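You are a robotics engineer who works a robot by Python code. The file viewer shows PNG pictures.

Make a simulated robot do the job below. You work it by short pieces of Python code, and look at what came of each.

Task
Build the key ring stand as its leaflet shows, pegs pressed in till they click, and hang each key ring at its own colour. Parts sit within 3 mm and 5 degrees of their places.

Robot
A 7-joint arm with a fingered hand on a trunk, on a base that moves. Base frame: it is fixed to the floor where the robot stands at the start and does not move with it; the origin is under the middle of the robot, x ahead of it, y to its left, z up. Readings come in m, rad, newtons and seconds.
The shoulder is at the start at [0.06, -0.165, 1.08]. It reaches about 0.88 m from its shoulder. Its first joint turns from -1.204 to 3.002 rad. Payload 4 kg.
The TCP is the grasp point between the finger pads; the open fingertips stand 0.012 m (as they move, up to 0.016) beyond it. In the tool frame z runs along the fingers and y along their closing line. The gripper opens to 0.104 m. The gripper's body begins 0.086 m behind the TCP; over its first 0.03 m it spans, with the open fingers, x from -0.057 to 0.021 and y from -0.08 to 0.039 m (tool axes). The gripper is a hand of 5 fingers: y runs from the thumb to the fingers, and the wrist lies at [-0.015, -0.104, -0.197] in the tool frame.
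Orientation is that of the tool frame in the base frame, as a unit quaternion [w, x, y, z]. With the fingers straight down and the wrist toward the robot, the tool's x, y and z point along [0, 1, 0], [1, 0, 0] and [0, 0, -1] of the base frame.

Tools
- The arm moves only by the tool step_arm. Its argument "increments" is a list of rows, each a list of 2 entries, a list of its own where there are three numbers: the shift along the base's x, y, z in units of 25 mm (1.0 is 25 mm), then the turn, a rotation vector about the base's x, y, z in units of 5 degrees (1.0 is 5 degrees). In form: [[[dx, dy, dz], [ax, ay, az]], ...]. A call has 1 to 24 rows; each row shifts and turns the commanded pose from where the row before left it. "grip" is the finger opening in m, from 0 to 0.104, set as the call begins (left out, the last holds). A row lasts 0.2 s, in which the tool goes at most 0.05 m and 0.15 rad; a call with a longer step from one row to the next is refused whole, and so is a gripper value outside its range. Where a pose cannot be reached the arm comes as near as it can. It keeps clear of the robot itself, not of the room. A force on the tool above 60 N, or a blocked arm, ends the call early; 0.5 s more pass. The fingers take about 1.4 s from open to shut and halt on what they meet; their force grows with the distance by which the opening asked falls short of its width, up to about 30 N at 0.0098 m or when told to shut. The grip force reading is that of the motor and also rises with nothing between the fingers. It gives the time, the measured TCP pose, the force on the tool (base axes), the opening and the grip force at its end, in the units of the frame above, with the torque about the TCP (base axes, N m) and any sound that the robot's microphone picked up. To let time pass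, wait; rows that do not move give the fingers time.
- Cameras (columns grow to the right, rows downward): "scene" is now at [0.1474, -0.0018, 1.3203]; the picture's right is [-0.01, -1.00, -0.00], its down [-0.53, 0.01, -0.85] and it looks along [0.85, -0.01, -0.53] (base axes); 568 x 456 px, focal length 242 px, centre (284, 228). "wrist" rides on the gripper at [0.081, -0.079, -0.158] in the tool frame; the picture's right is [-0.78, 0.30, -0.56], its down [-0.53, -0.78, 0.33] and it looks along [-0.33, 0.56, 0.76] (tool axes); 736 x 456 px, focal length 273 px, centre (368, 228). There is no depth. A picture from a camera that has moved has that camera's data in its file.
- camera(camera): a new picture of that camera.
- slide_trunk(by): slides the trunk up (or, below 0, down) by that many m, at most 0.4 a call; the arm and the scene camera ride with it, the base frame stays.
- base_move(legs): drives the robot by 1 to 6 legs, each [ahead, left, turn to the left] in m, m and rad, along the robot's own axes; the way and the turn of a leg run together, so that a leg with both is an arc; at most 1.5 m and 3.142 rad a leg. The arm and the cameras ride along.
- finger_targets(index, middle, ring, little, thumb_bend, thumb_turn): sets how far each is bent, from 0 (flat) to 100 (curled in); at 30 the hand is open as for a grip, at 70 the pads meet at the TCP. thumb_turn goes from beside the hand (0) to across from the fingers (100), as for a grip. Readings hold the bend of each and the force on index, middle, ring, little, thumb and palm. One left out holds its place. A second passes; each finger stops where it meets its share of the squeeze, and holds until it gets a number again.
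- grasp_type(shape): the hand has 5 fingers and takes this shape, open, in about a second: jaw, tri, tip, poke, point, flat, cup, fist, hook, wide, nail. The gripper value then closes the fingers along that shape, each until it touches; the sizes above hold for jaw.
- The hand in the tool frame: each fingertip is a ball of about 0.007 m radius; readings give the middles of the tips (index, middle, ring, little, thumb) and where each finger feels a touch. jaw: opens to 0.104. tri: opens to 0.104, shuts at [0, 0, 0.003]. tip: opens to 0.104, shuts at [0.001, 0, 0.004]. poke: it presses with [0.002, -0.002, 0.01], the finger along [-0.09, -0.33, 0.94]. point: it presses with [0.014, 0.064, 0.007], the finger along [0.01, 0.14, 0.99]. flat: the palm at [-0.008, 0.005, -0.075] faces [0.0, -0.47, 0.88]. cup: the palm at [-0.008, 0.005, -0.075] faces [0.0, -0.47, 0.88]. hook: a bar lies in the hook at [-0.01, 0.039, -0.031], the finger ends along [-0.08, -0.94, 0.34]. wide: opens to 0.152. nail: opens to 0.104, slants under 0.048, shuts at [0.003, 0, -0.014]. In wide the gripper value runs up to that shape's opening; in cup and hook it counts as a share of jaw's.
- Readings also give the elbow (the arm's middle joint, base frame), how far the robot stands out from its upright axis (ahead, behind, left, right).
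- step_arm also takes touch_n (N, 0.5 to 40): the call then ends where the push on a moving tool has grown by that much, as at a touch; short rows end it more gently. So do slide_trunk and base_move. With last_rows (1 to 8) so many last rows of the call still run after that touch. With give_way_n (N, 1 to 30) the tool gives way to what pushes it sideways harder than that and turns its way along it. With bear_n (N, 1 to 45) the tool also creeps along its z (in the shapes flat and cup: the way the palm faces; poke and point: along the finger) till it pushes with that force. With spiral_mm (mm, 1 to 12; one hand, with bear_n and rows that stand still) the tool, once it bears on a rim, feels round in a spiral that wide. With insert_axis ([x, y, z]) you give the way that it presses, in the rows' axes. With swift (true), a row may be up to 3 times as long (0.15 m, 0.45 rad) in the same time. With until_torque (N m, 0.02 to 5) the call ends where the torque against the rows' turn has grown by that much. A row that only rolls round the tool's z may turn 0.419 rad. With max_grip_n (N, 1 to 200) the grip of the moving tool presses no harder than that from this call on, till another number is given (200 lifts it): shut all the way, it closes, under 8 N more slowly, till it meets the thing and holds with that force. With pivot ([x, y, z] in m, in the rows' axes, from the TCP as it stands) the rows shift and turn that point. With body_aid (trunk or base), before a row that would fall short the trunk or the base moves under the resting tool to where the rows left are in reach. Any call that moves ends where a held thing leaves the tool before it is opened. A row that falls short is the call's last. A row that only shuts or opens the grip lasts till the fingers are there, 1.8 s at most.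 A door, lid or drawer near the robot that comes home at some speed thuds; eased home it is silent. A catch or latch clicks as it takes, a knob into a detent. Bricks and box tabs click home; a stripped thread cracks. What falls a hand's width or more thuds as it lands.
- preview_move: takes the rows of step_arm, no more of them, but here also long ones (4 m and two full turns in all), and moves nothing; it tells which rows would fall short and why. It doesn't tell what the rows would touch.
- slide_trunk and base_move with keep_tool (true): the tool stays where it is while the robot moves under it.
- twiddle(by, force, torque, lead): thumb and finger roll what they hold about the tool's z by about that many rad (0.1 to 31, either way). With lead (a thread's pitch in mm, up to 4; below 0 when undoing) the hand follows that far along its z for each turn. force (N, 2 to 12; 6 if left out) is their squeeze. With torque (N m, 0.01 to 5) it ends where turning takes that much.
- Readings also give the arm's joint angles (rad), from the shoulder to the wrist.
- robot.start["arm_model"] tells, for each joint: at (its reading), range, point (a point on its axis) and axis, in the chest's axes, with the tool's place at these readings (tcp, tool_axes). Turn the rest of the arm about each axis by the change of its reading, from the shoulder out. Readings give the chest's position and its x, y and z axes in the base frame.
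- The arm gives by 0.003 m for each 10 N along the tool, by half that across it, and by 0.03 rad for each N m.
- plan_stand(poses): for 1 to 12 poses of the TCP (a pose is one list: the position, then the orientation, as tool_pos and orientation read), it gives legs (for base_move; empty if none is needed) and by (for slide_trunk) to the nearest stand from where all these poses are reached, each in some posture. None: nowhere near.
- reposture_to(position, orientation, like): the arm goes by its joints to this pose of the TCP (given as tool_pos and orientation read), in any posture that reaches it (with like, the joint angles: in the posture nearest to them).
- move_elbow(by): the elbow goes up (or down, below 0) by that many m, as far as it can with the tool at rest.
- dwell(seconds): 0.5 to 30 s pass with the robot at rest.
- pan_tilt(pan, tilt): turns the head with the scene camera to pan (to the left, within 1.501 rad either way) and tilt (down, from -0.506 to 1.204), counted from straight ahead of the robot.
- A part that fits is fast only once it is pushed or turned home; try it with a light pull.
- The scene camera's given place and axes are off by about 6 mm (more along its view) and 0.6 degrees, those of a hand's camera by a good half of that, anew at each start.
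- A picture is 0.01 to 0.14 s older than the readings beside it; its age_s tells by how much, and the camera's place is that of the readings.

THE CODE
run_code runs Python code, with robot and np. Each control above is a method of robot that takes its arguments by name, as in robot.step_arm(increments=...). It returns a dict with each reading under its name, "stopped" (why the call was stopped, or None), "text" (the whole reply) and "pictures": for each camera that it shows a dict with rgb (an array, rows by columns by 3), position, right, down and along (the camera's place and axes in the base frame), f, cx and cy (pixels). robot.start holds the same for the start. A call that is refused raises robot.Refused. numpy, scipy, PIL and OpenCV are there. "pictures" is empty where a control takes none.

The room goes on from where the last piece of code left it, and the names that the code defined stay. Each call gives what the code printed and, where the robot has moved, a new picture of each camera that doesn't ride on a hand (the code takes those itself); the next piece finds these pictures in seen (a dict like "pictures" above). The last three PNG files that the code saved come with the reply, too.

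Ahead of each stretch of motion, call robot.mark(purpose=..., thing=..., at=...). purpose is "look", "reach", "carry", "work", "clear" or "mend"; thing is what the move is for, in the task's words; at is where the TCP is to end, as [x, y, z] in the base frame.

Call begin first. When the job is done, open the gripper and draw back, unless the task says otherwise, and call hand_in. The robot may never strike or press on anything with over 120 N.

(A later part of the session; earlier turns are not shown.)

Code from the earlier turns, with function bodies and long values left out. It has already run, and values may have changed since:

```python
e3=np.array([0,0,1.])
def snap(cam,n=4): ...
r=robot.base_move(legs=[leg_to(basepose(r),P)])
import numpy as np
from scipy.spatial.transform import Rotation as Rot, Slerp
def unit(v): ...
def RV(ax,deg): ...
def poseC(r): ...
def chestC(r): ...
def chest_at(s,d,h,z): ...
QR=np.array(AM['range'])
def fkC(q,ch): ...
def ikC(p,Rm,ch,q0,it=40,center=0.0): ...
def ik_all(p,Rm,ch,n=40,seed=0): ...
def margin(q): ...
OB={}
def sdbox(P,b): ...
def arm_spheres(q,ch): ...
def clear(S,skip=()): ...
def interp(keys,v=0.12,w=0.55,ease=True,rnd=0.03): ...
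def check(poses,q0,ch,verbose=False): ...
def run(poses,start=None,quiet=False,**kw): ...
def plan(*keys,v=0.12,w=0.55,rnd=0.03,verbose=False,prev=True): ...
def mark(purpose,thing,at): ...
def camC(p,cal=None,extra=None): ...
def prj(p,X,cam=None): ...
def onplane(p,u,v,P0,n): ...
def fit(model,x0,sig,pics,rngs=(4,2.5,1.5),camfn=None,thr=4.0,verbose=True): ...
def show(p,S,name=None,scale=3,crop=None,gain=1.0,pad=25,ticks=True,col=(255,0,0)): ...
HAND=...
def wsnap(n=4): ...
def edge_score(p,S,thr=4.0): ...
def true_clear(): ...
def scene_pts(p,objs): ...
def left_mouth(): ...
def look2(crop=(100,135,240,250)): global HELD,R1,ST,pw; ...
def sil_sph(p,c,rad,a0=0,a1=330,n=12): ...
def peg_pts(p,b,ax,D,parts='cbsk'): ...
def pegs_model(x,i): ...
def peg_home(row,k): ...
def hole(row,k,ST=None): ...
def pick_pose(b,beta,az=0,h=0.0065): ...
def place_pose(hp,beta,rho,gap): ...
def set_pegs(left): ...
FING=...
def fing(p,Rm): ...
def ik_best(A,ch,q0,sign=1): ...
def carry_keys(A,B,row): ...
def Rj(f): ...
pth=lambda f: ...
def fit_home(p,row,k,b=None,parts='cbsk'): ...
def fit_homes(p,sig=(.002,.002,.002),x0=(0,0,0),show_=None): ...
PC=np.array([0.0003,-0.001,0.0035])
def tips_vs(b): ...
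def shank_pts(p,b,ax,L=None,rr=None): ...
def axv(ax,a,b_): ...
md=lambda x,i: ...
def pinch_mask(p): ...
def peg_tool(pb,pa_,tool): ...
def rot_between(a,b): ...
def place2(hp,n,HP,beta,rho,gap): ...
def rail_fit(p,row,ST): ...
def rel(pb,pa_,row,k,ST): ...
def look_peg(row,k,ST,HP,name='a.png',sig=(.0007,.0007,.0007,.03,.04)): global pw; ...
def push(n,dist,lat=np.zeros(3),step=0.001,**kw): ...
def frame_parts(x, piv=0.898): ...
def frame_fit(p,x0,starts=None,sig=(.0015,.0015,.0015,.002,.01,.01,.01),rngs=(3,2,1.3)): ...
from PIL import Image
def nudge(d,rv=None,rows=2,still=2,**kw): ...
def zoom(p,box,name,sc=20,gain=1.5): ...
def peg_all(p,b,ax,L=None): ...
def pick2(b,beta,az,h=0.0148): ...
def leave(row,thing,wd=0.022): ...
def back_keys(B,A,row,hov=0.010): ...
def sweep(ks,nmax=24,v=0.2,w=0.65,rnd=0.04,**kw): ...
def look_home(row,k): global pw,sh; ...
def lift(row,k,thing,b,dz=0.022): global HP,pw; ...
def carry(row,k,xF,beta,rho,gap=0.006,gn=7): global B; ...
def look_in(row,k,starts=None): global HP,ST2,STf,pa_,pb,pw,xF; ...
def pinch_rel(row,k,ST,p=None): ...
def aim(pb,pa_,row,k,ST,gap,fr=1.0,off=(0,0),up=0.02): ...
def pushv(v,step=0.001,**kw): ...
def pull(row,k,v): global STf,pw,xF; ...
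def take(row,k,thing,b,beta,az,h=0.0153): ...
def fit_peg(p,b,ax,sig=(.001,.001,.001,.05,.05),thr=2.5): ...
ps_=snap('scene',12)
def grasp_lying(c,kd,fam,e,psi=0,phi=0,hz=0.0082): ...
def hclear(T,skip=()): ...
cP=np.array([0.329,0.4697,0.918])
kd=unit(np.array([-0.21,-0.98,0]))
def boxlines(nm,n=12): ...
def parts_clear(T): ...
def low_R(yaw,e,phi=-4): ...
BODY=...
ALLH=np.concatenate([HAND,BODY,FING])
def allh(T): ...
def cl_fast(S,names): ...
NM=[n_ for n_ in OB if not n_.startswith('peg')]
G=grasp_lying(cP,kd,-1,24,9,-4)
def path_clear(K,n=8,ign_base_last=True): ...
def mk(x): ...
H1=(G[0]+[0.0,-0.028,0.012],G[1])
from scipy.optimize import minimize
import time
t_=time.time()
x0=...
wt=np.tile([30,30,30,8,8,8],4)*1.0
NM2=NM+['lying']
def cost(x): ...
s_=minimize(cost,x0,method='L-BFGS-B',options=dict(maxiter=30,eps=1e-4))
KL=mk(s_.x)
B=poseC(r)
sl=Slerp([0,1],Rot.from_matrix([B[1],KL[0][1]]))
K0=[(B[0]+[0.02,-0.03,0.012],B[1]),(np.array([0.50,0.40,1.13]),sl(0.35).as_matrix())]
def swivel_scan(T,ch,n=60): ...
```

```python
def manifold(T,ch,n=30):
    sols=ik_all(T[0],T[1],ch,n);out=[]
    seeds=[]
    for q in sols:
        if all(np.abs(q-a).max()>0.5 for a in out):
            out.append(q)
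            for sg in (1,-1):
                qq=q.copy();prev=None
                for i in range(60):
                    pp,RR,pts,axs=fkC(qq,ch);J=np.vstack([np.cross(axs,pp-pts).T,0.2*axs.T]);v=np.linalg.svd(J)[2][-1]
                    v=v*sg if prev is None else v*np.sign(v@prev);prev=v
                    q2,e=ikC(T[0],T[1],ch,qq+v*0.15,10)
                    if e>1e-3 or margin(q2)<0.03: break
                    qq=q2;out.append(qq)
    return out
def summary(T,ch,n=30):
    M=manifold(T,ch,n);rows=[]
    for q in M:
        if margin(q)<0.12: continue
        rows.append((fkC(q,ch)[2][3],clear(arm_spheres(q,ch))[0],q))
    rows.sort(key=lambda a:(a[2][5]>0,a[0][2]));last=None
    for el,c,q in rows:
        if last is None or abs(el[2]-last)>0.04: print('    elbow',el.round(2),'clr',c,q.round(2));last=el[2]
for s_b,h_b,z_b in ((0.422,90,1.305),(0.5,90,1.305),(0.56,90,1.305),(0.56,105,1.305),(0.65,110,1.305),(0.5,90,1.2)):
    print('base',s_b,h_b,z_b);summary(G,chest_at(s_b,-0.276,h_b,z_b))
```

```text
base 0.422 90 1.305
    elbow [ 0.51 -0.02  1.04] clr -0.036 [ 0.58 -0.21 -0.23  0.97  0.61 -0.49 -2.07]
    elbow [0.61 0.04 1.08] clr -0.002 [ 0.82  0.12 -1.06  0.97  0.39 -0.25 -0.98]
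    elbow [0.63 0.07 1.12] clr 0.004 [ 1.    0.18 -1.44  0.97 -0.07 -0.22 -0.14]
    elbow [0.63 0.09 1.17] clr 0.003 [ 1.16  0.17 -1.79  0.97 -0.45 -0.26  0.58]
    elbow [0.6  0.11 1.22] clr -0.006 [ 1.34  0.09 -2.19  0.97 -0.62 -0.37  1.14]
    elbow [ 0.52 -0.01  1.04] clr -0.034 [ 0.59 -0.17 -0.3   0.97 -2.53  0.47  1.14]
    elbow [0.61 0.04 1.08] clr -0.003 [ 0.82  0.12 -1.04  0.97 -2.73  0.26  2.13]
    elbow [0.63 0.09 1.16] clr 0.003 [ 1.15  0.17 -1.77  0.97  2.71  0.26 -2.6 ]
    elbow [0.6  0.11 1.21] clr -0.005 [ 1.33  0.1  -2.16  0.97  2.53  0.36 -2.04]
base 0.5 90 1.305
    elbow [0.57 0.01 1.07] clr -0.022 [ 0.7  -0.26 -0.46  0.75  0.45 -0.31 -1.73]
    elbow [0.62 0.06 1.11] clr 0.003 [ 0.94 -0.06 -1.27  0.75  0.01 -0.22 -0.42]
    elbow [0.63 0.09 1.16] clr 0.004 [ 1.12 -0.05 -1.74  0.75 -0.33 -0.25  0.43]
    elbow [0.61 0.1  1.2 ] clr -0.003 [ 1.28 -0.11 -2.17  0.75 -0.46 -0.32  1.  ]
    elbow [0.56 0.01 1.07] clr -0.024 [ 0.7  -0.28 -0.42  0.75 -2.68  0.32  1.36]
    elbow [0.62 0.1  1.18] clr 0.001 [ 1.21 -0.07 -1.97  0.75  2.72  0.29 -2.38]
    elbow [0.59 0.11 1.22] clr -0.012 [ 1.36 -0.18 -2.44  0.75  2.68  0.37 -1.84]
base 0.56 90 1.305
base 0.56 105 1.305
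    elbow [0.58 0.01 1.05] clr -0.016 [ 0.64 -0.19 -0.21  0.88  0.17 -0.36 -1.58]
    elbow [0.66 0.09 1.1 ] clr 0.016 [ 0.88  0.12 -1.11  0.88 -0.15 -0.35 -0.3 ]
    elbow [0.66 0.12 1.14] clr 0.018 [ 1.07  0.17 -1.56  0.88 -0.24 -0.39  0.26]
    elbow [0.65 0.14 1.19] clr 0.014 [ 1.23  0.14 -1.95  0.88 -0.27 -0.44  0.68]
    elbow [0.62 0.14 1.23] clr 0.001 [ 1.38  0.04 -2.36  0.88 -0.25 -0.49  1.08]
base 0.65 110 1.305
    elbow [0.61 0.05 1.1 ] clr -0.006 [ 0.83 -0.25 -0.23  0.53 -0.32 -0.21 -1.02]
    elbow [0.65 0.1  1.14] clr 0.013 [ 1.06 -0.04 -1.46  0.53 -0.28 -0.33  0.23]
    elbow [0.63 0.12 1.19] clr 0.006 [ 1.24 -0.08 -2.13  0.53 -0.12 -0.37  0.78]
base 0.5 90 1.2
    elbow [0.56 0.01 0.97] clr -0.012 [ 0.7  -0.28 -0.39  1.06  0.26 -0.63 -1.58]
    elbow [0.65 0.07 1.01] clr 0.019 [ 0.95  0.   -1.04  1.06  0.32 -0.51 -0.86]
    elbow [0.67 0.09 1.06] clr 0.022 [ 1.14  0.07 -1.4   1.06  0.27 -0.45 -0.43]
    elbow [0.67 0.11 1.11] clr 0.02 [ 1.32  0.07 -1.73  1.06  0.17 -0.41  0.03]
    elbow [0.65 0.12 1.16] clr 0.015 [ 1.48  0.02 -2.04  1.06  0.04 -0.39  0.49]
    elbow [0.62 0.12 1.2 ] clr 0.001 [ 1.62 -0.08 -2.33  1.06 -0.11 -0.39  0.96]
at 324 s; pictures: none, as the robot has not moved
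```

```python
qn=np.array(r['joint angles']);pp,RR,pts,axs=fkC(qn,chestC(r));print(pts.round(3))
o,M=camC(ps_);S=[]
for t in np.linspace(0,1,11):
    c=pts[3]+(pts[5]-pts[3])*t;v=unit(np.cross(c-o,pts[5]-pts[3]))
    for rr in (0.03,0.04,0.05):
        S+= [np.r_[c+v*rr,v],np.r_[c-v*rr,v]]
show(ps_,np.array(S),'a.png',scale=4,crop=(240,155,520,310))
cS=cP+kd*0.011
ch=chestC(r)
for yaw in (5,10,15,20,25):
  for e in (24,27):
    for phi in (-4,):
        Rk=low_R(yaw,e,phi);T=(np.array([cS[0],cS[1],0.9198])-Rk@PC,Rk);pc=parts_clear(T)
        M_=[q for q in manifold(T,ch,16) if q[5]>0 and margin(q)>0.3 and q[4]<0];M_.sort(key=lambda q:fkC(q,ch)[2][3][2])
        print(yaw,e,phi,{k:v[0] for k,v in pc.items()},[(round(fkC(q,ch)[2][3][2],2),clear(arm_spheres(q,ch))[0],round(q[4],1),round(q[5],2)) for q in M_[::max(1,len(M_)//4)]])
```

```text
[[ 0.52  -0.217  1.308]
 [ 0.59  -0.217  1.308]
 [ 0.621 -0.119  1.305]
 [ 0.674  0.113  1.298]
 [ 0.596  0.182  1.292]
 [ 0.409  0.293  1.282]
 [ 0.404  0.326  1.239]]
5 24 -4 {'wrist': 0.031, 'body': 0.015, 'cam': 0.01, 'idx': 0.032, 'thumb': 0.012, 'curl': 0.018} [(np.float64(1.04), -0.01, np.float64(-2.2), np.float64(0.51)), (np.float64(1.06), 0.006, np.float64(-2.1), np.float64(0.37)), (np.float64(1.09), 0.015, np.float64(-2.1), np.float64(0.23)), (np.float64(1.11), 0.018, np.float64(-2.2), np.float64(0.14)), (np.float64(1.12), 0.019, np.float64(-2.4), np.float64(0.09))]
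5 27 -4 {'wrist': 0.027, 'body': 0.011, 'cam': 0.02, 'idx': 0.033, 'thumb': 0.012, 'curl': 0.019} [(np.float64(1.04), -0.014, np.float64(-2.3), np.float64(0.58)), (np.float64(1.07), 0.007, np.float64(-2.1), np.float64(0.4)), (np.float64(1.1), 0.017, np.float64(-2.1), np.float64(0.23)), (np.float64(1.14), 0.018, np.float64(-2.3), np.float64(0.12))]
10 24 -4 {'wrist': 0.024, 'body': 0.015, 'cam': 0.012, 'idx': 0.032, 'thumb': 0.007, 'curl': 0.018} [(np.float64(1.05), -0.002, np.float64(-2.1), np.float64(0.63)), (np.float64(1.07), 0.022, np.float64(-1.8), np.float64(0.38)), (np.float64(1.12), 0.031, np.float64(-1.3), np.float64(0.16)), (np.float64(1.14), 0.032, np.float64(-0.8), np.float64(0.08)), (np.float64(1.15), 0.032, np.float64(-0.2), np.float64(0.06))]
10 27 -4 {'wrist': 0.02, 'body': 0.012, 'cam': 0.021, 'idx': 0.033, 'thumb': 0.007, 'curl': 0.019} [(np.float64(1.05), 0.0, np.float64(-2.1), np.float64(0.64)), (np.float64(1.08), 0.023, np.float64(-1.8), np.float64(0.4)), (np.float64(1.13), 0.03, np.float64(-1.4), np.float64(0.16)), (np.float64(1.16), 0.031, np.float64(-0.8), np.float64(0.08)), (np.float64(1.17), 0.031, np.float64(-0.2), np.float64(0.06))]
15 24 -4 {'wrist': 0.018, 'body': 0.009, 'cam': 0.007, 'idx': 0.032, 'thumb': 0.003, 'curl': 0.018} [(np.float64(1.05), 0.014, np.float64(-2.0), np.float64(0.68)), (np.float64(1.07), 0.031, np.float64(-1.6), np.float64(0.49)), (np.float64(1.1), 0.041, np.float64(-1.2), np.float64(0.33)), (np.float64(1.13), 0.044, np.float64(-0.7), np.float64(0.23)), (np.float64(1.15), 0.044, np.float64(-0.3), np.float64(0.19))]
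15 27 -4 {'wrist': 0.014, 'body': 0.006, 'cam': 0.012, 'idx': 0.033, 'thumb': 0.003, 'curl': 0.019} [(np.float64(1.06), 0.013, np.float64(-2.0), np.float64(0.71)), (np.float64(1.09), 0.034, np.float64(-1.6), np.float64(0.48)), (np.float64(1.13), 0.042, np.float64(-1.1), np.float64(0.29)), (np.float64(1.16), 0.043, np.float64(-0.5), np.float64(0.2))]
20 24 -4 {'wrist': 0.011, 'body': 0.002, 'cam': -0.005, 'idx': 0.032, 'thumb': -0.002, 'curl': 0.018} [(np.float64(1.06), 0.021, np.float64(-1.9), np.float64(0.79)), (np.float64(1.08), 0.04, np.float64(-1.5), np.float64(0.62)), (np.float64(1.1), 0.05, np.float64(-1.1), np.float64(0.47)), (np.float64(1.13), 0.054, np.float64(-0.7), np.float64(0.37)), (np.float64(1.16), 0.055, np.float64(-0.2), np.float64(0.33))]
20 27 -4 {'wrist': 0.007, 'body': -0.001, 'cam': 0.001, 'idx': 0.033, 'thumb': -0.001, 'curl': 0.019} [(np.float64(1.07), 0.017, np.float64(-2.0), np.float64(0.83)), (np.float64(1.08), 0.037, np.float64(-1.6), np.float64(0.66)), (np.float64(1.11), 0.048, np.float64(-1.2), np.float64(0.5)), (np.float64(1.14), 0.052, np.float64(-0.8), np.float64(0.39)), (np.float64(1.16), 0.052, np.float64(-0.3), np.float64(0.34))]
25 24 -4 {'wrist': 0.006, 'body': -0.005, 'cam': -0.012, 'idx': 0.032, 'thumb': -0.005, 'curl': 0.018} [(np.float64(1.08), 0.026, np.float64(-1.9), np.float64(0.9)), (np.float64(1.09), 0.047, np.float64(-1.5), np.float64(0.75)), (np.float64(1.11), 0.057, np.float64(-1.1), np.float64(0.62)), (np.float64(1.13), 0.061, np.float64(-0.6), np.float64(0.52)), (np.float64(1.16), 0.061, np.float64(-0.2), np.float64(0.48))]
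25 27 -4 {'wrist': 0.002, 'body': -0.009, 'cam': -0.005, 'idx': 0.033, 'thumb': -0.005, 'curl': 0.019} [(np.float64(1.08), 0.026, np.float64(-1.9), np.float64(0.91)), (np.float64(1.09), 0.046, np.float64(-1.5), np.float64(0.76)), (np.float64(1.12), 0.055, np.float64(-1.1), np.float64(0.62)), (np.float64(1.14), 0.056, np.float64(-0.7), np.float64(0.53)), (np.float64(1.17), 0.056, np.float64(-0.2), np.float64(0.48))]
at 324 s; pictures: a.png
```

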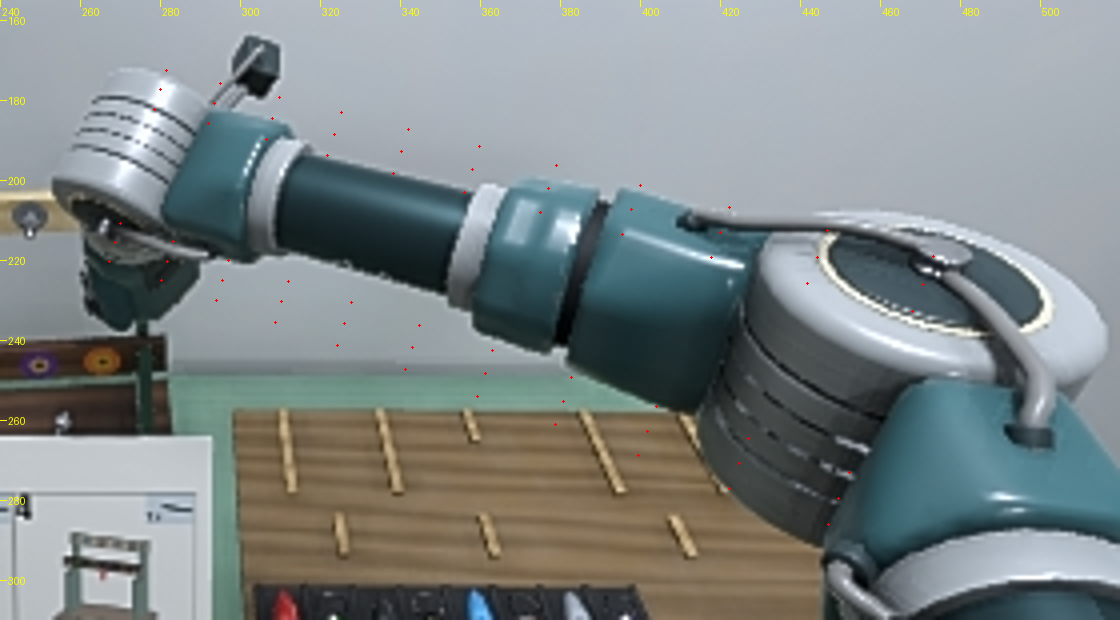

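```python
mark('mend','silver peg',KL[1][0])
ps=sweep(K0+KL[:2],v=0.12,w=0.5);print(len(ps))
run(ps,grip=0.028)
pw=wsnap(6);ps_=snap('scene',4)
c=prj(pw,cP)[0];print(c,camC(pw)[0],true_clear())
Image.fromarray(np.clip(pw['rgb'].astype(float)*1.2,0,255).astype(np.uint8)).resize((1472,912),Image.BICUBIC).save('a.png')
show(pw,peg_all(pw,cP-kd*0.004,kd),'b.png',scale=9,crop=(int(c[0]-50),int(c[1]-40),int(c[0]+50),int(c[1]+40)),gain=1.4)
```

```text
check: n 24 arm (0.095, 'leaflet', 0) hand (0.056, 'leaflet', 5) ikerr 0.0 jmargin 0.72 q end [ 0.92  0.7  -1.21  1.53 -1.28  0.54  0.96] elbow [0.796 0.003 1.149]
24
stopped None | tcpC [0.4308 0.3445 0.9834] F [-0.7008 -0.0944 -0.4   ] M [ 0.0163 -0.0577  0.    ] w 0.0285 gf 0.0
  axesC [ 0.289 -0.43  -0.855] [-0.887 -0.457 -0.07 ] [-0.361  0.779 -0.513] q [0.932, 0.717, -1.213, 1.548, -1.285, 0.536, 0.988]
  ff [0.0, 0.1, 0.1, 0.1, 0.0, 0.1] bend [59.0, 93.0, 95.0, 96.0, 59.0, 100.0] baseC [ 0.4221 -0.276 ] 90.1 chestz 1.3004 elbowC [0.798  0.0016 1.1466]
  >> joints allow a turn about the tool's z of: [2.269, -3.316]
[316.032 287.056] [0.5828 0.2242 1.0013] ((0.1, 'leaflet'), (0.058, 'leaflet'))
at 329 s; pictures: scene, a.png, b.png
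```

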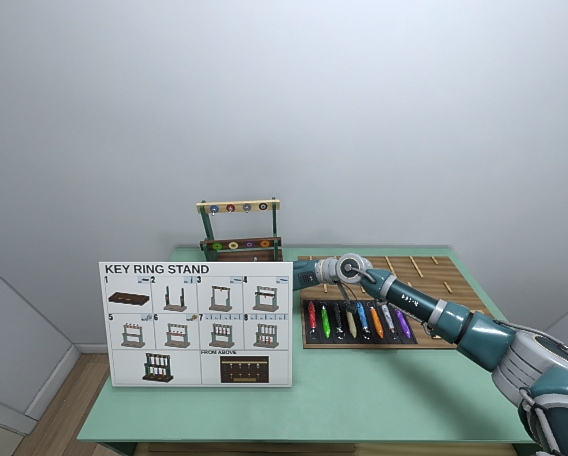

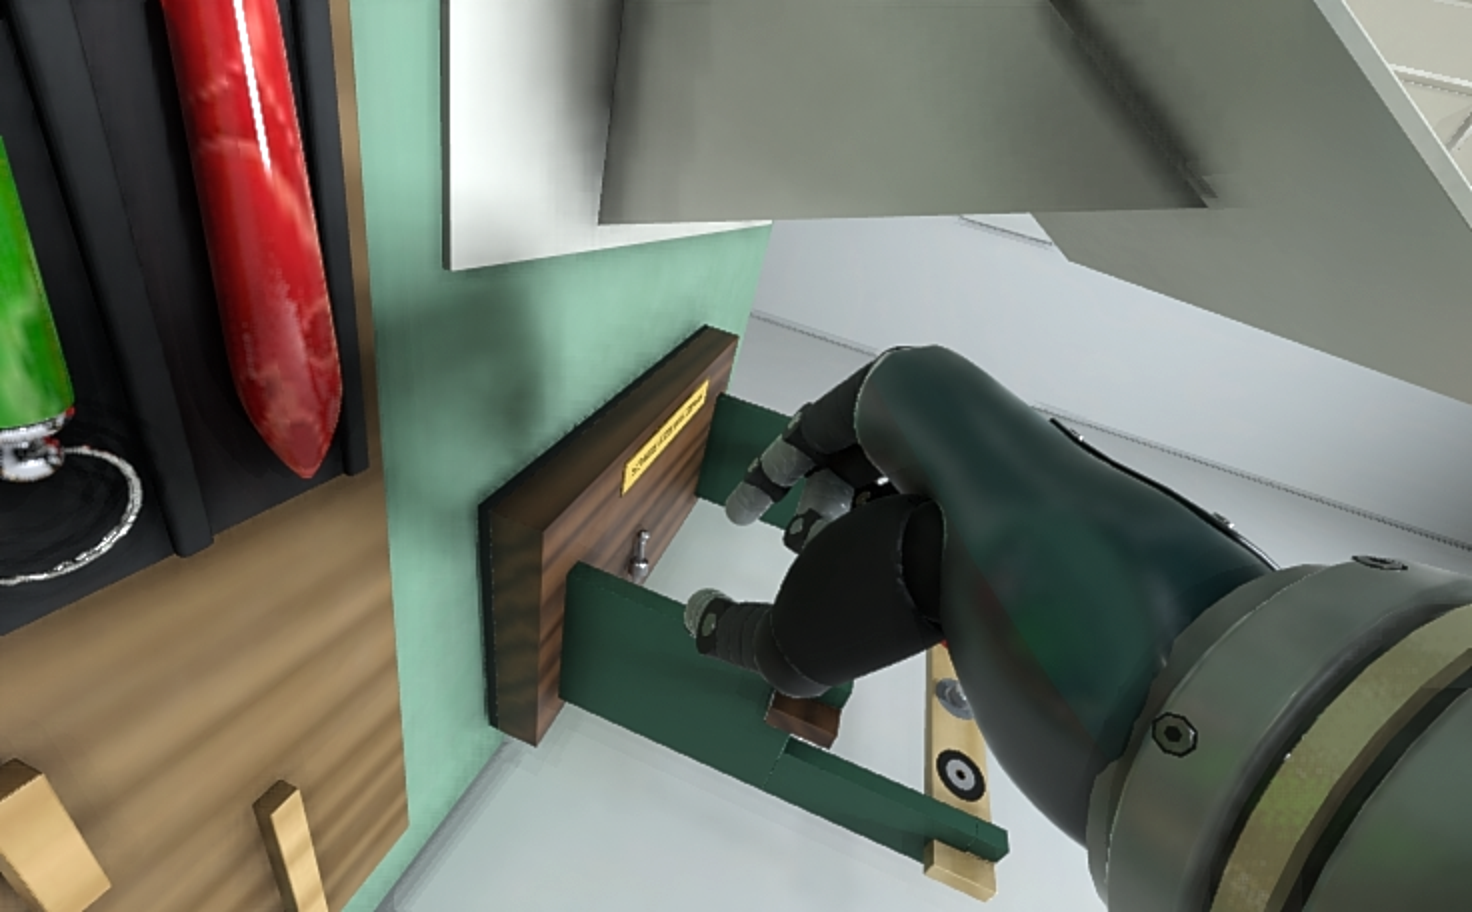

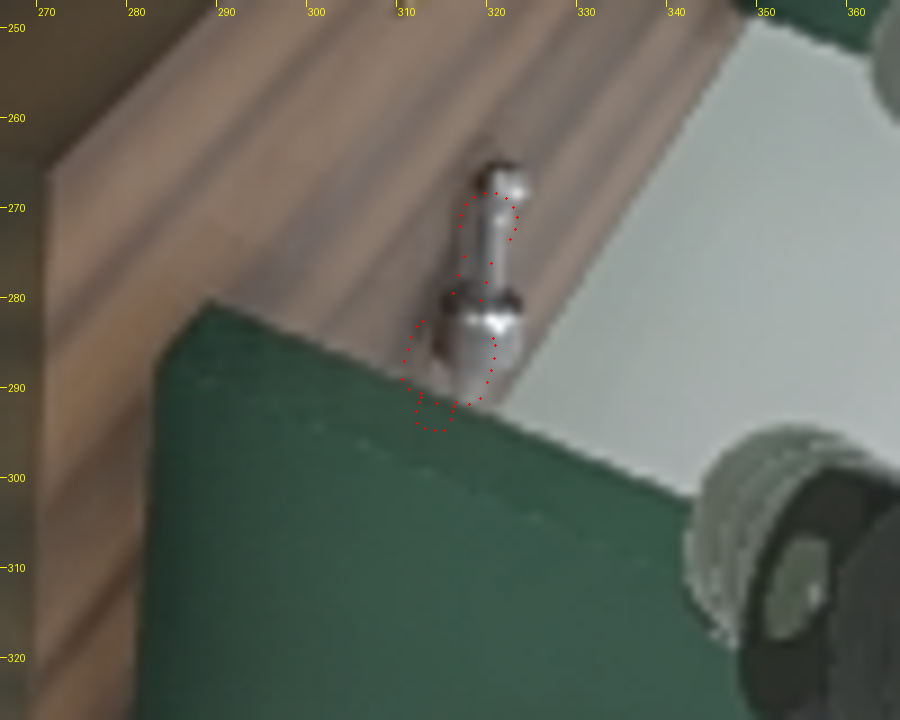

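```python
def lying(x,z0=0.912):
    # x: collar underside centre (s,d), yaw of knob direction from -d (rad, + toward +s)
    t=np.radians(6.0);ax=np.array([np.sin(x[2])*np.cos(t),-np.cos(x[2])*np.cos(t),-np.sin(t)])
    return np.array([x[0],x[1],z0+0.006*np.cos(t)+0.0073*np.sin(t)]),ax
xW,STw=frame_fit(pw,np.zeros(7),[np.r_[a,b_,c_,0,0,0,0] for a,b_,c_ in ((0,0,0),(0,0,.003),(0,0,-.003),(.003,0,0),(-.003,0,0),(0,.003,0),(0,-.003,0))],sig=(.003,.003,.003,.003,.005,.003,.003))
xS,STs=frame_fit(ps_,np.zeros(7),sig=(.002,.002,.002,.003,.005,.003,.003))
for uv,z in (((321.8,267.6),0.916),((319.3,284.2),0.9183)): print(onplane(pw,*uv,np.array([0,0,z+xW[2]]),e3)-xW[:3])
print(onplane(ps_,255.8,260.3,np.array([0,0,0.918+xS[2]]),e3)-xS[:3])
show(pw,scene_pts(pw,STw),'a.png',scale=4,crop=(230,150,420,390),gain=1.4)
c2=prj(ps_,cP)[0];show(ps_,scene_pts(ps_,STs),'b.png',scale=14,crop=(225,232,290,272),gain=1.5);print(c2)
```

```text
base shift [-1.4 -1.3  1.5] yaw -0.02 sway 0.17 rock L,R [-0.06 -0.1 ] score 117
 base shift [-0.3  1.7 -1.3] yaw 0.03 sway 0.19 rock L,R [ 0.02 -0.01] score 145
[0.3217 0.4453 0.916 ]
[0.325  0.4695 0.9183]
[0.3309 0.4631 0.918 ]
[255.4409 259.0396]
at 329 s; pictures: a.png, b.png
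```

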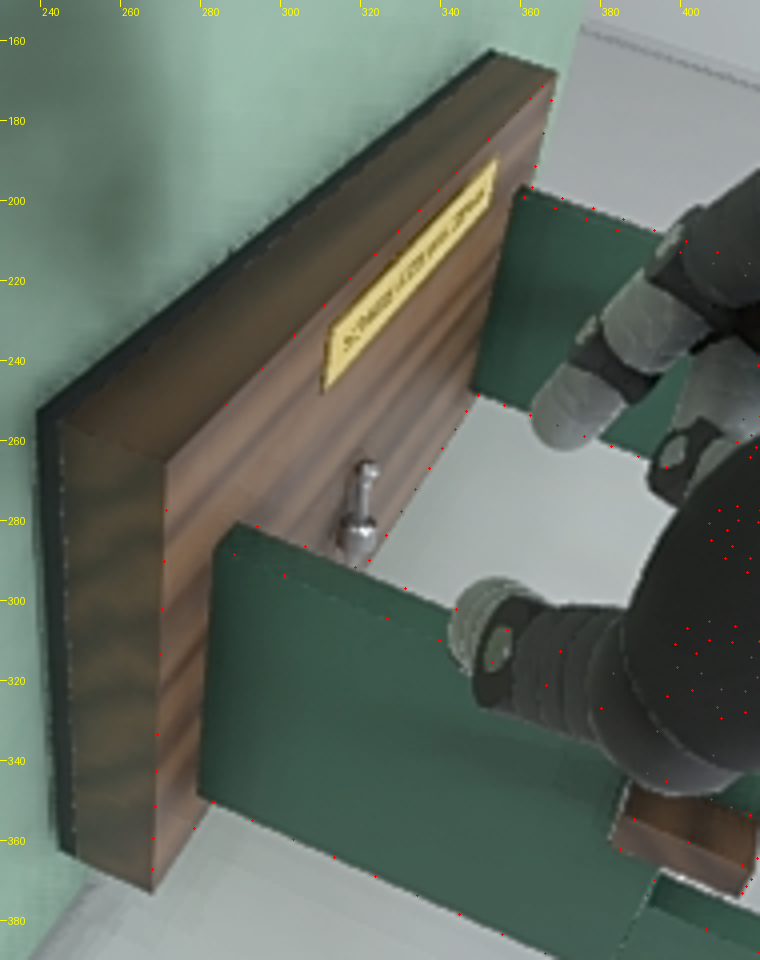

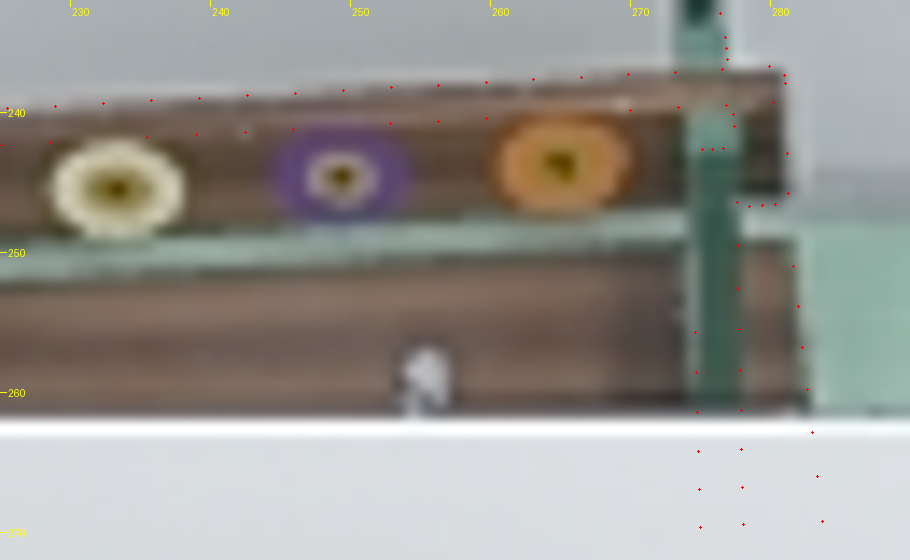

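```python
cP=np.array([0.3288,0.466,0.9183]);kd=np.array([np.sin(np.radians(-8)),-np.cos(np.radians(8)),0])
W2=(np.array([0.340,0.368,0.972]),low_R(27,29,0));W3=(np.array([0.326,0.432,0.942]),low_R(12,24.5,-4))
print(path_clear([poseC(r),W2,W3],5))
ps=plan(W2,W3,v=0.06,w=0.25,rnd=0.02);print(len(ps))
mark('mend','silver peg',W3[0])
n1=10
run(ps[:n1],quiet=True);print(r['stopped'])
if not r['stopped']: run(ps[n1:],start=ps[n1-1],touch_n=3)
pw=wsnap(6);ps_=snap('scene',4)
c=prj(pw,cP)[0];print(c,camC(pw)[0],true_clear())
Image.fromarray(np.clip(pw['rgb'].astype(float)*1.2,0,255).astype(np.uint8)).resize((1472,912),Image.BICUBIC).save('a.png')
show(pw,peg_all(pw,cP-kd*0.004,kd),'b.png',scale=9,crop=(int(c[0]-50),int(c[1]-50),int(c[0]+50),int(c[1]+40)),gain=1.4)
```

```text
[(0.045, 'PR0'), (0.037, 'PR0'), (0.032, 'PR0'), (0.03, 'ribR'), (0.027, 'leaflet'), (0.025, 'leaflet'), (0.023, 'PR0'), (0.018, 'PR0'), (0.015, 'PR0'), (0.014, 'PR0')]
check: n 18 arm (0.026, 'leaflet', 15) hand (0.023, 'rings', 14) ikerr 0.0001 jmargin 0.72 q end [ 1.    0.32 -1.39  1.15 -1.84  0.16  1.55] elbow [0.677 0.063 1.125]
preview: every row is in reach
fingertips at the last pose, as now bent (base frame): [[0.707, -0.008, 0.94], [0.726, -0.052, 0.971], [0.728, -0.053, 0.989], [0.728, -0.054, 1.002], [0.749, -0.012, 0.943]]
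18
None
stopped None | tcpC [0.3261 0.4304 0.9426] F [-0.0127  0.4121  0.    ] M [0.0261 0.0178 0.02  ] w 0.0285 gf 0.2
  axesC [ 0.152 -0.395 -0.906] [-0.975 -0.211 -0.071] [-0.163  0.894 -0.418] q [0.972, 0.319, -1.34, 1.162, -1.848, 0.192, 1.51]
  ff [0.1, 0.1, 0.0, 0.0, 0.1, 0.0] bend [59.0, 93.0, 95.0, 96.0, 59.0, 100.0] baseC [ 0.4221 -0.276 ] 90.1 chestz 1.3017 elbowC [0.6773 0.056  1.1199]
  >> joints allow a turn about the tool's z of: [2.967, -3.665]
[323.6414 290.8123] [0.4427 0.2754 0.9402] ((0.025, 'leaflet'), (0.026, 'rings'))
at 335 s; pictures: scene, a.png, b.png
```

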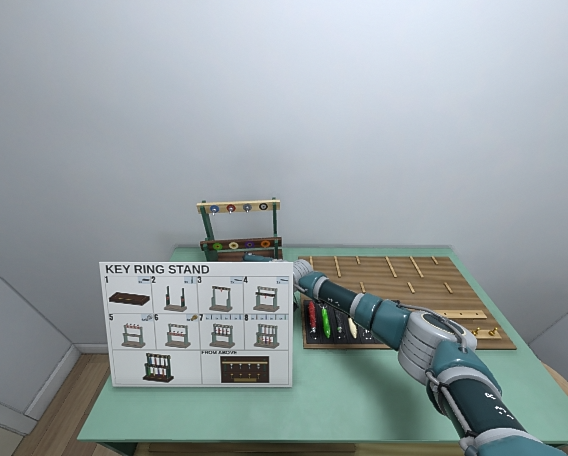

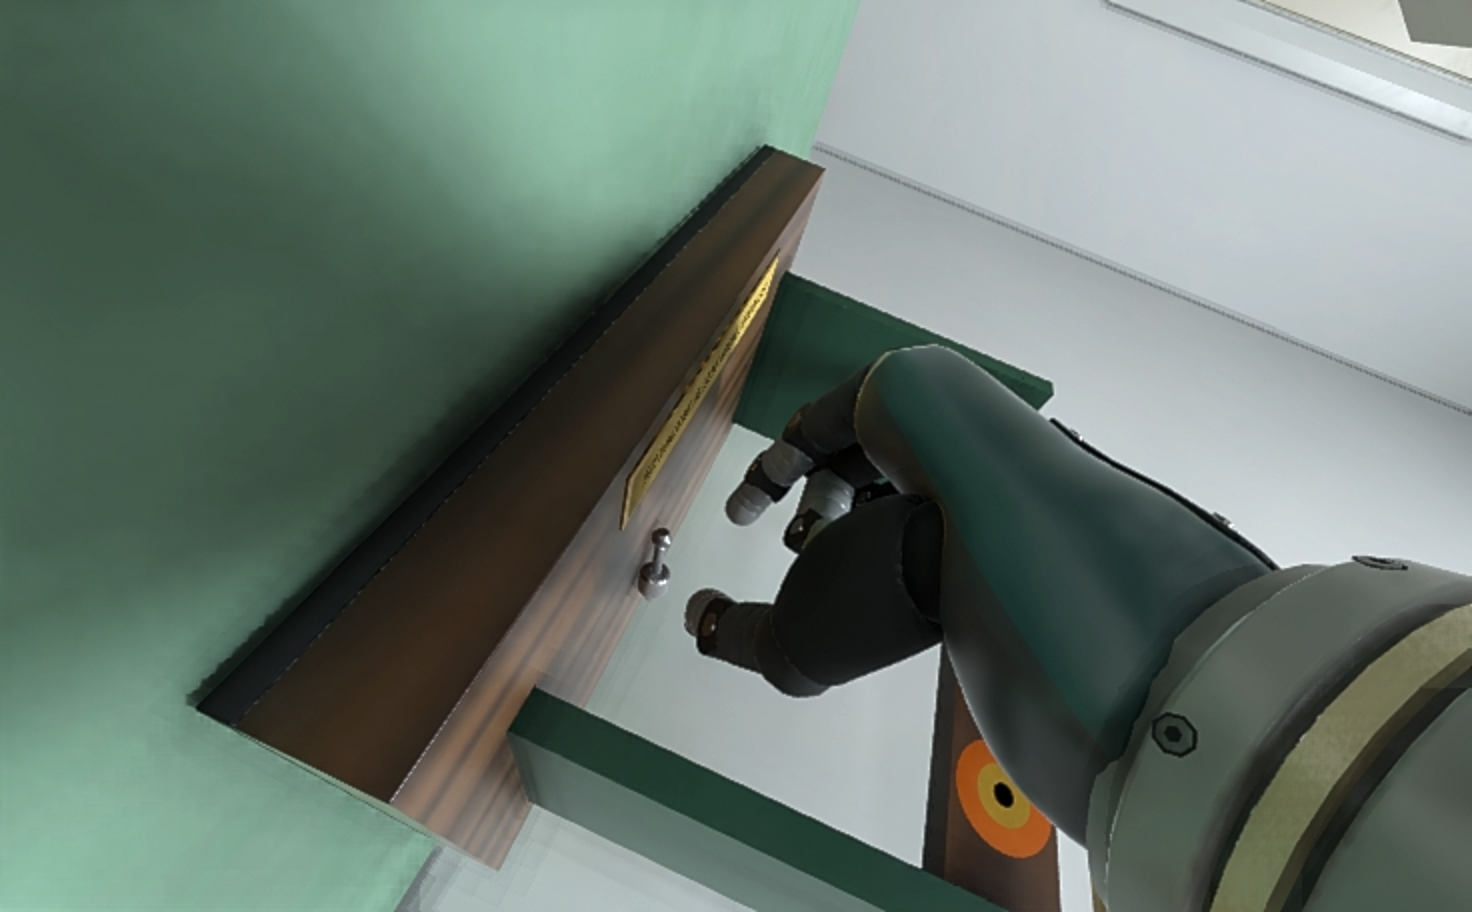

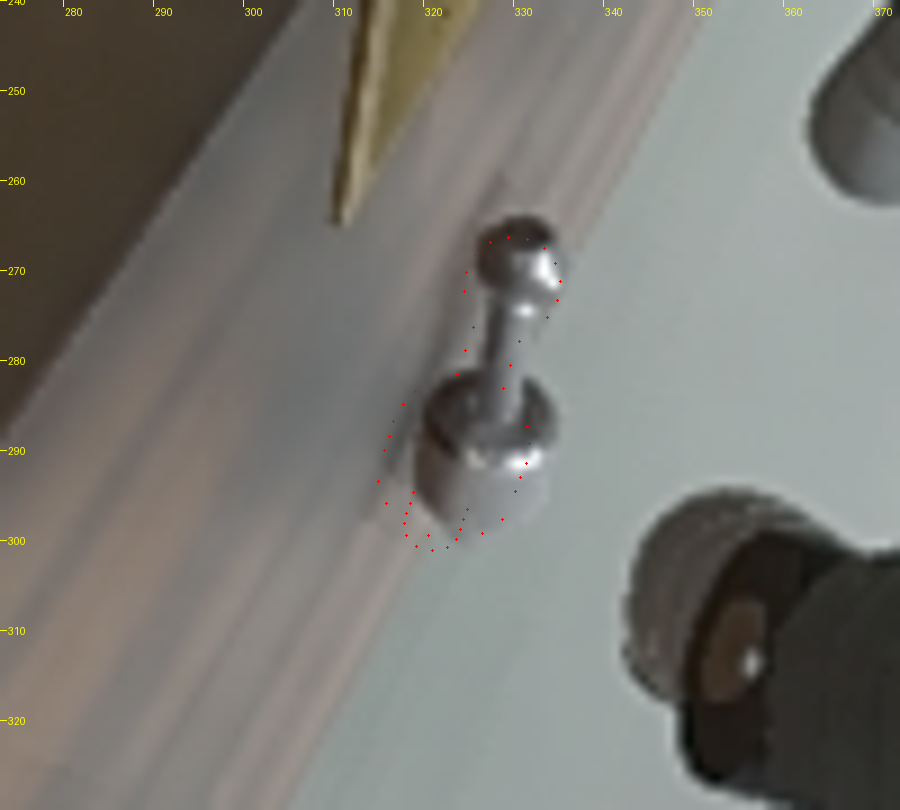

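```python
o1=np.array([0.5828,0.2242,1.0013])-xW[:3]
rays1={'k':(o1,unit(np.array([0.3217,0.4453,0.916])-o1)),'c':(o1,unit(np.array([0.325,0.4695,0.9183])-o1))}
xW2,STw=frame_fit(pw,xW,[np.r_[a,b_,c_,0,0,0,0] for a,b_,c_ in ((0,0,0),(0,0,.002),(0,0,-.002),(.002,0,0),(-.002,0,0),(0,.003,0),(0,-.003,0))],sig=(.003,.003,.003,.002,.003,.002,.002))
b0,a0=lying([0.3293,0.470,np.radians(-8)])
q=dict(pw);q['mask']=np.zeros_like(pw['mask'])
best=None
for dz in (0,.001,.002):
  for ds in (-.002,0,.001):
    md=lambda x,i:peg_all(q,*(lambda b,a:(b+xW2[:3]+[0,0,x[3]],a))(*lying(x)))
    x,sd=fit(md,[0.3293+ds,0.470,np.radians(-8),dz],[.002,.002,.08,.002],[q],rngs=(3,2,1.2),thr=2.5,verbose=False);s_=edge_score(q,md(x,0),2.5)
    if best is None or s_>best[0]: best=(s_,x,sd)
s_,x,sd=best;print(s_,x,np.degrees(x[2]),sd)
bL,aL=lying(x);bL=bL+[0,0,x[3]]
for nm,X in (('k',bL+aL*0.0267),('c',bL+aL*0.004)):
    o,u=rays1[nm];print(nm,X.round(4),'miss of first ray mm',((X-o-u*((X-o)@u))*1000).round(1))
show(pw,md(x,0),'b.png',scale=12,crop=(300,255,355,310),gain=1.4)
show(pw,scene_pts(pw,STw),'a.png',scale=2.4,crop=(80,60,560,456),gain=1.4)
```

```text
base shift [-0.1 -0.8  1.8] yaw 0.08 sway 0.16 rock L,R [-0.05 -0.08] score 73
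27.537835360490963 [ 0.3272  0.4711 -0.1451  0.0001] -8.312766597519609 [0.0009 0.0015 0.0181 0.0002]
k [0.3234 0.4449 0.916 ] miss of first ray mm [ 0.5  0.5 -0.3]
c [0.3266 0.4672 0.9184] miss of first ray mm [-0.3 -0.5 -0.5]
at 335 s; pictures: b.png, a.png
```

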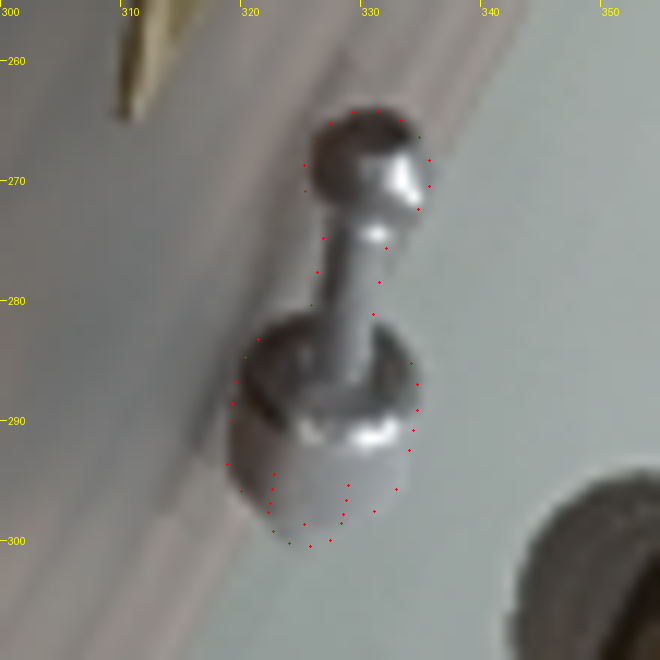

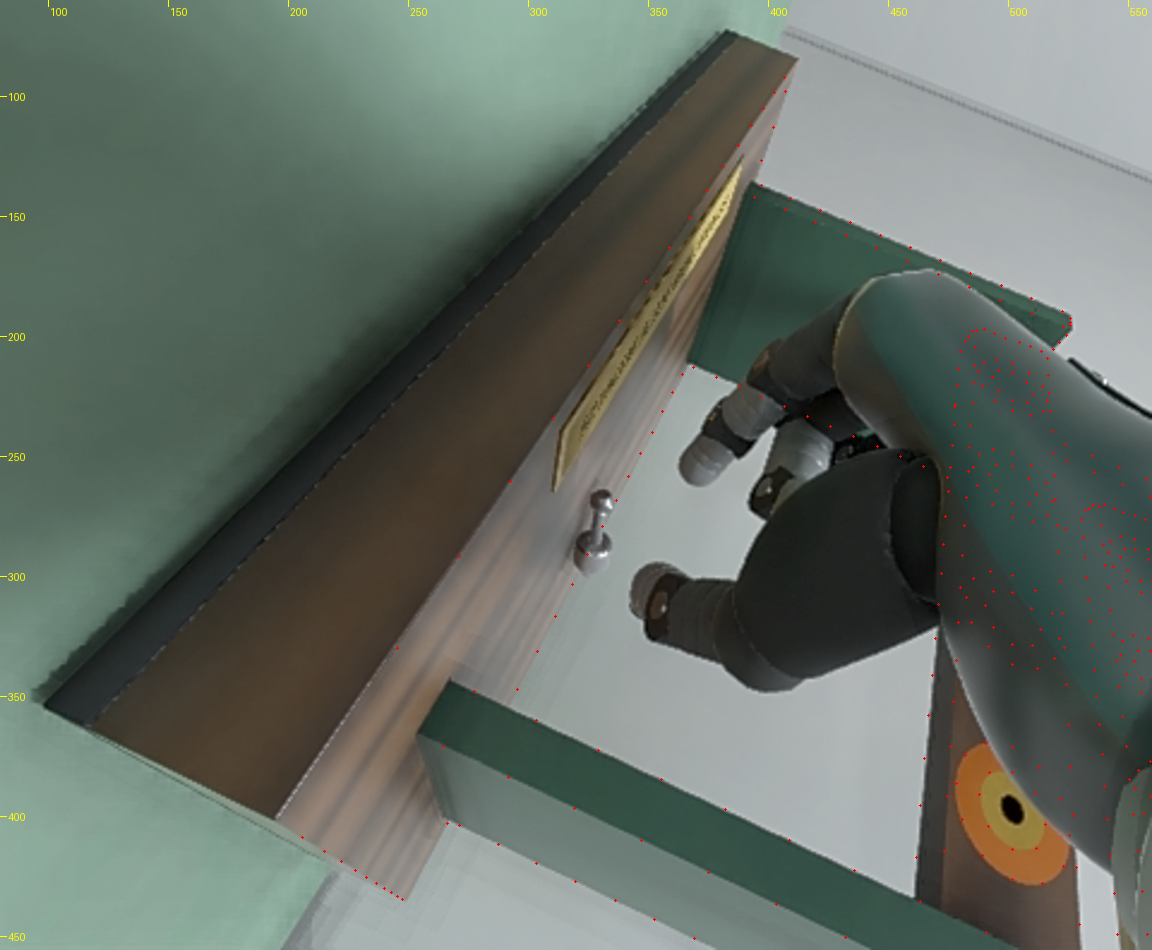

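```python
cP=np.array([0.3275,0.4658,0.9183])
Rk=low_R(4,24,-3);G2=(np.array([cP[0],cP[1],0.912+0.0075])-Rk@PC+xW2[:3],Rk)
print(parts_clear(G2))
Hh=(G2[0]+[0,0,0.002],Rk);Hm=(G2[0]+[-0.002,-0.012,0.010],low_R(6.5,24,-3.5))
print(path_clear([pw['tool'],Hm,Hh],5))
mark('mend','silver peg',G2[0])
ps=interp([pw['tool'],Hm,Hh],0.022,0.12,rnd=0.005);check(ps,r['joint angles'],chestC(r))
run(ps,start=pw['tool'],touch_n=2.5)
pw=wsnap(6);ps_=snap('scene',4)
xW2,STw=frame_fit(pw,xW2,[np.r_[a,b_,c_,0,0,0,0] for a,b_,c_ in ((0,0,0),(0,0,.002),(0,0,-.002),(.002,0,0),(-.002,0,0),(0,.002,0),(0,-.002,0))],sig=(.003,.003,.003,.002,.003,.002,.002))
c=prj(pw,cP)[0];print(true_clear())
T=pw['tips'][[0,4]]@pw['tool'][1].T+pw['tool'][0]-xW2[:3];print('tips rel collar centre',((T-cP)*1000).round(1))
Image.fromarray(np.clip(pw['rgb'].astype(float)*1.2,0,255).astype(np.uint8)).resize((1472,912),Image.BICUBIC).save('a.png')
show(pw,peg_all(pw,cP+xW2[:3]-aL*0.004,aL),'b.png',scale=9,crop=(int(c[0]-45),int(c[1]-50),int(c[0]+55),int(c[1]+50)),gain=1.4)
```

```text
{'wrist': (0.026, 'PR0'), 'body': (0.011, 'lowrail'), 'cam': (0.01, 'foot'), 'idx': (0.034, 'counter'), 'thumb': (0.011, 'PR0'), 'curl': (0.02, 'base')}
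[(0.013, 'lowrail'), (0.013, 'lowrail'), (0.013, 'PR0'), (0.012, 'lowrail'), (0.01, 'lowrail'), (0.01, 'lowrail'), (0.009, 'lowrail'), (0.009, 'lowrail'), (0.01, 'lowrail'), (0.01, 'lowrail')]
check: n 11 arm (0.017, 'leaflet', 6) hand (0.011, 'lowrail', 10) ikerr 0.0 jmargin 0.59 q end [ 0.88  0.19 -1.16  0.99 -2.16  0.19  1.68] elbow [0.633 0.05  1.093]
stopped None | tcpC [0.3259 0.4626 0.9235] F [-1.0838  0.5247  0.1   ] M [-0.0192 -0.0054  0.01  ] w 0.0285 gf 0.2
  axesC [ 0.077 -0.402 -0.913] [-0.996 -0.066 -0.055] [-0.038  0.913 -0.405] q [0.876, 0.183, -1.147, 0.988, -2.159, 0.19, 1.658]
  ff [0.0, 0.0, 0.1, 0.0, 0.1, 0.0] bend [59.0, 93.0, 95.0, 96.0, 59.0, 100.0] baseC [ 0.4221 -0.276 ] 90.1 chestz 1.3026 elbowC [0.6314 0.0499 1.0922]
  >> joints allow a turn about the tool's z of: [1.92, -2.094]
 base shift [-0.4  0.1 -0.6] yaw 0.17 sway 0.21 rock L,R [-0.02 -0.1 ] score 97
((0.018, 'leaflet'), (0.011, 'foot'))
tips rel collar centre [[-21.    0.1   3.2]
 [ 21.5   1.9   5.9]]
at 338 s; pictures: scene, a.png, b.png
```

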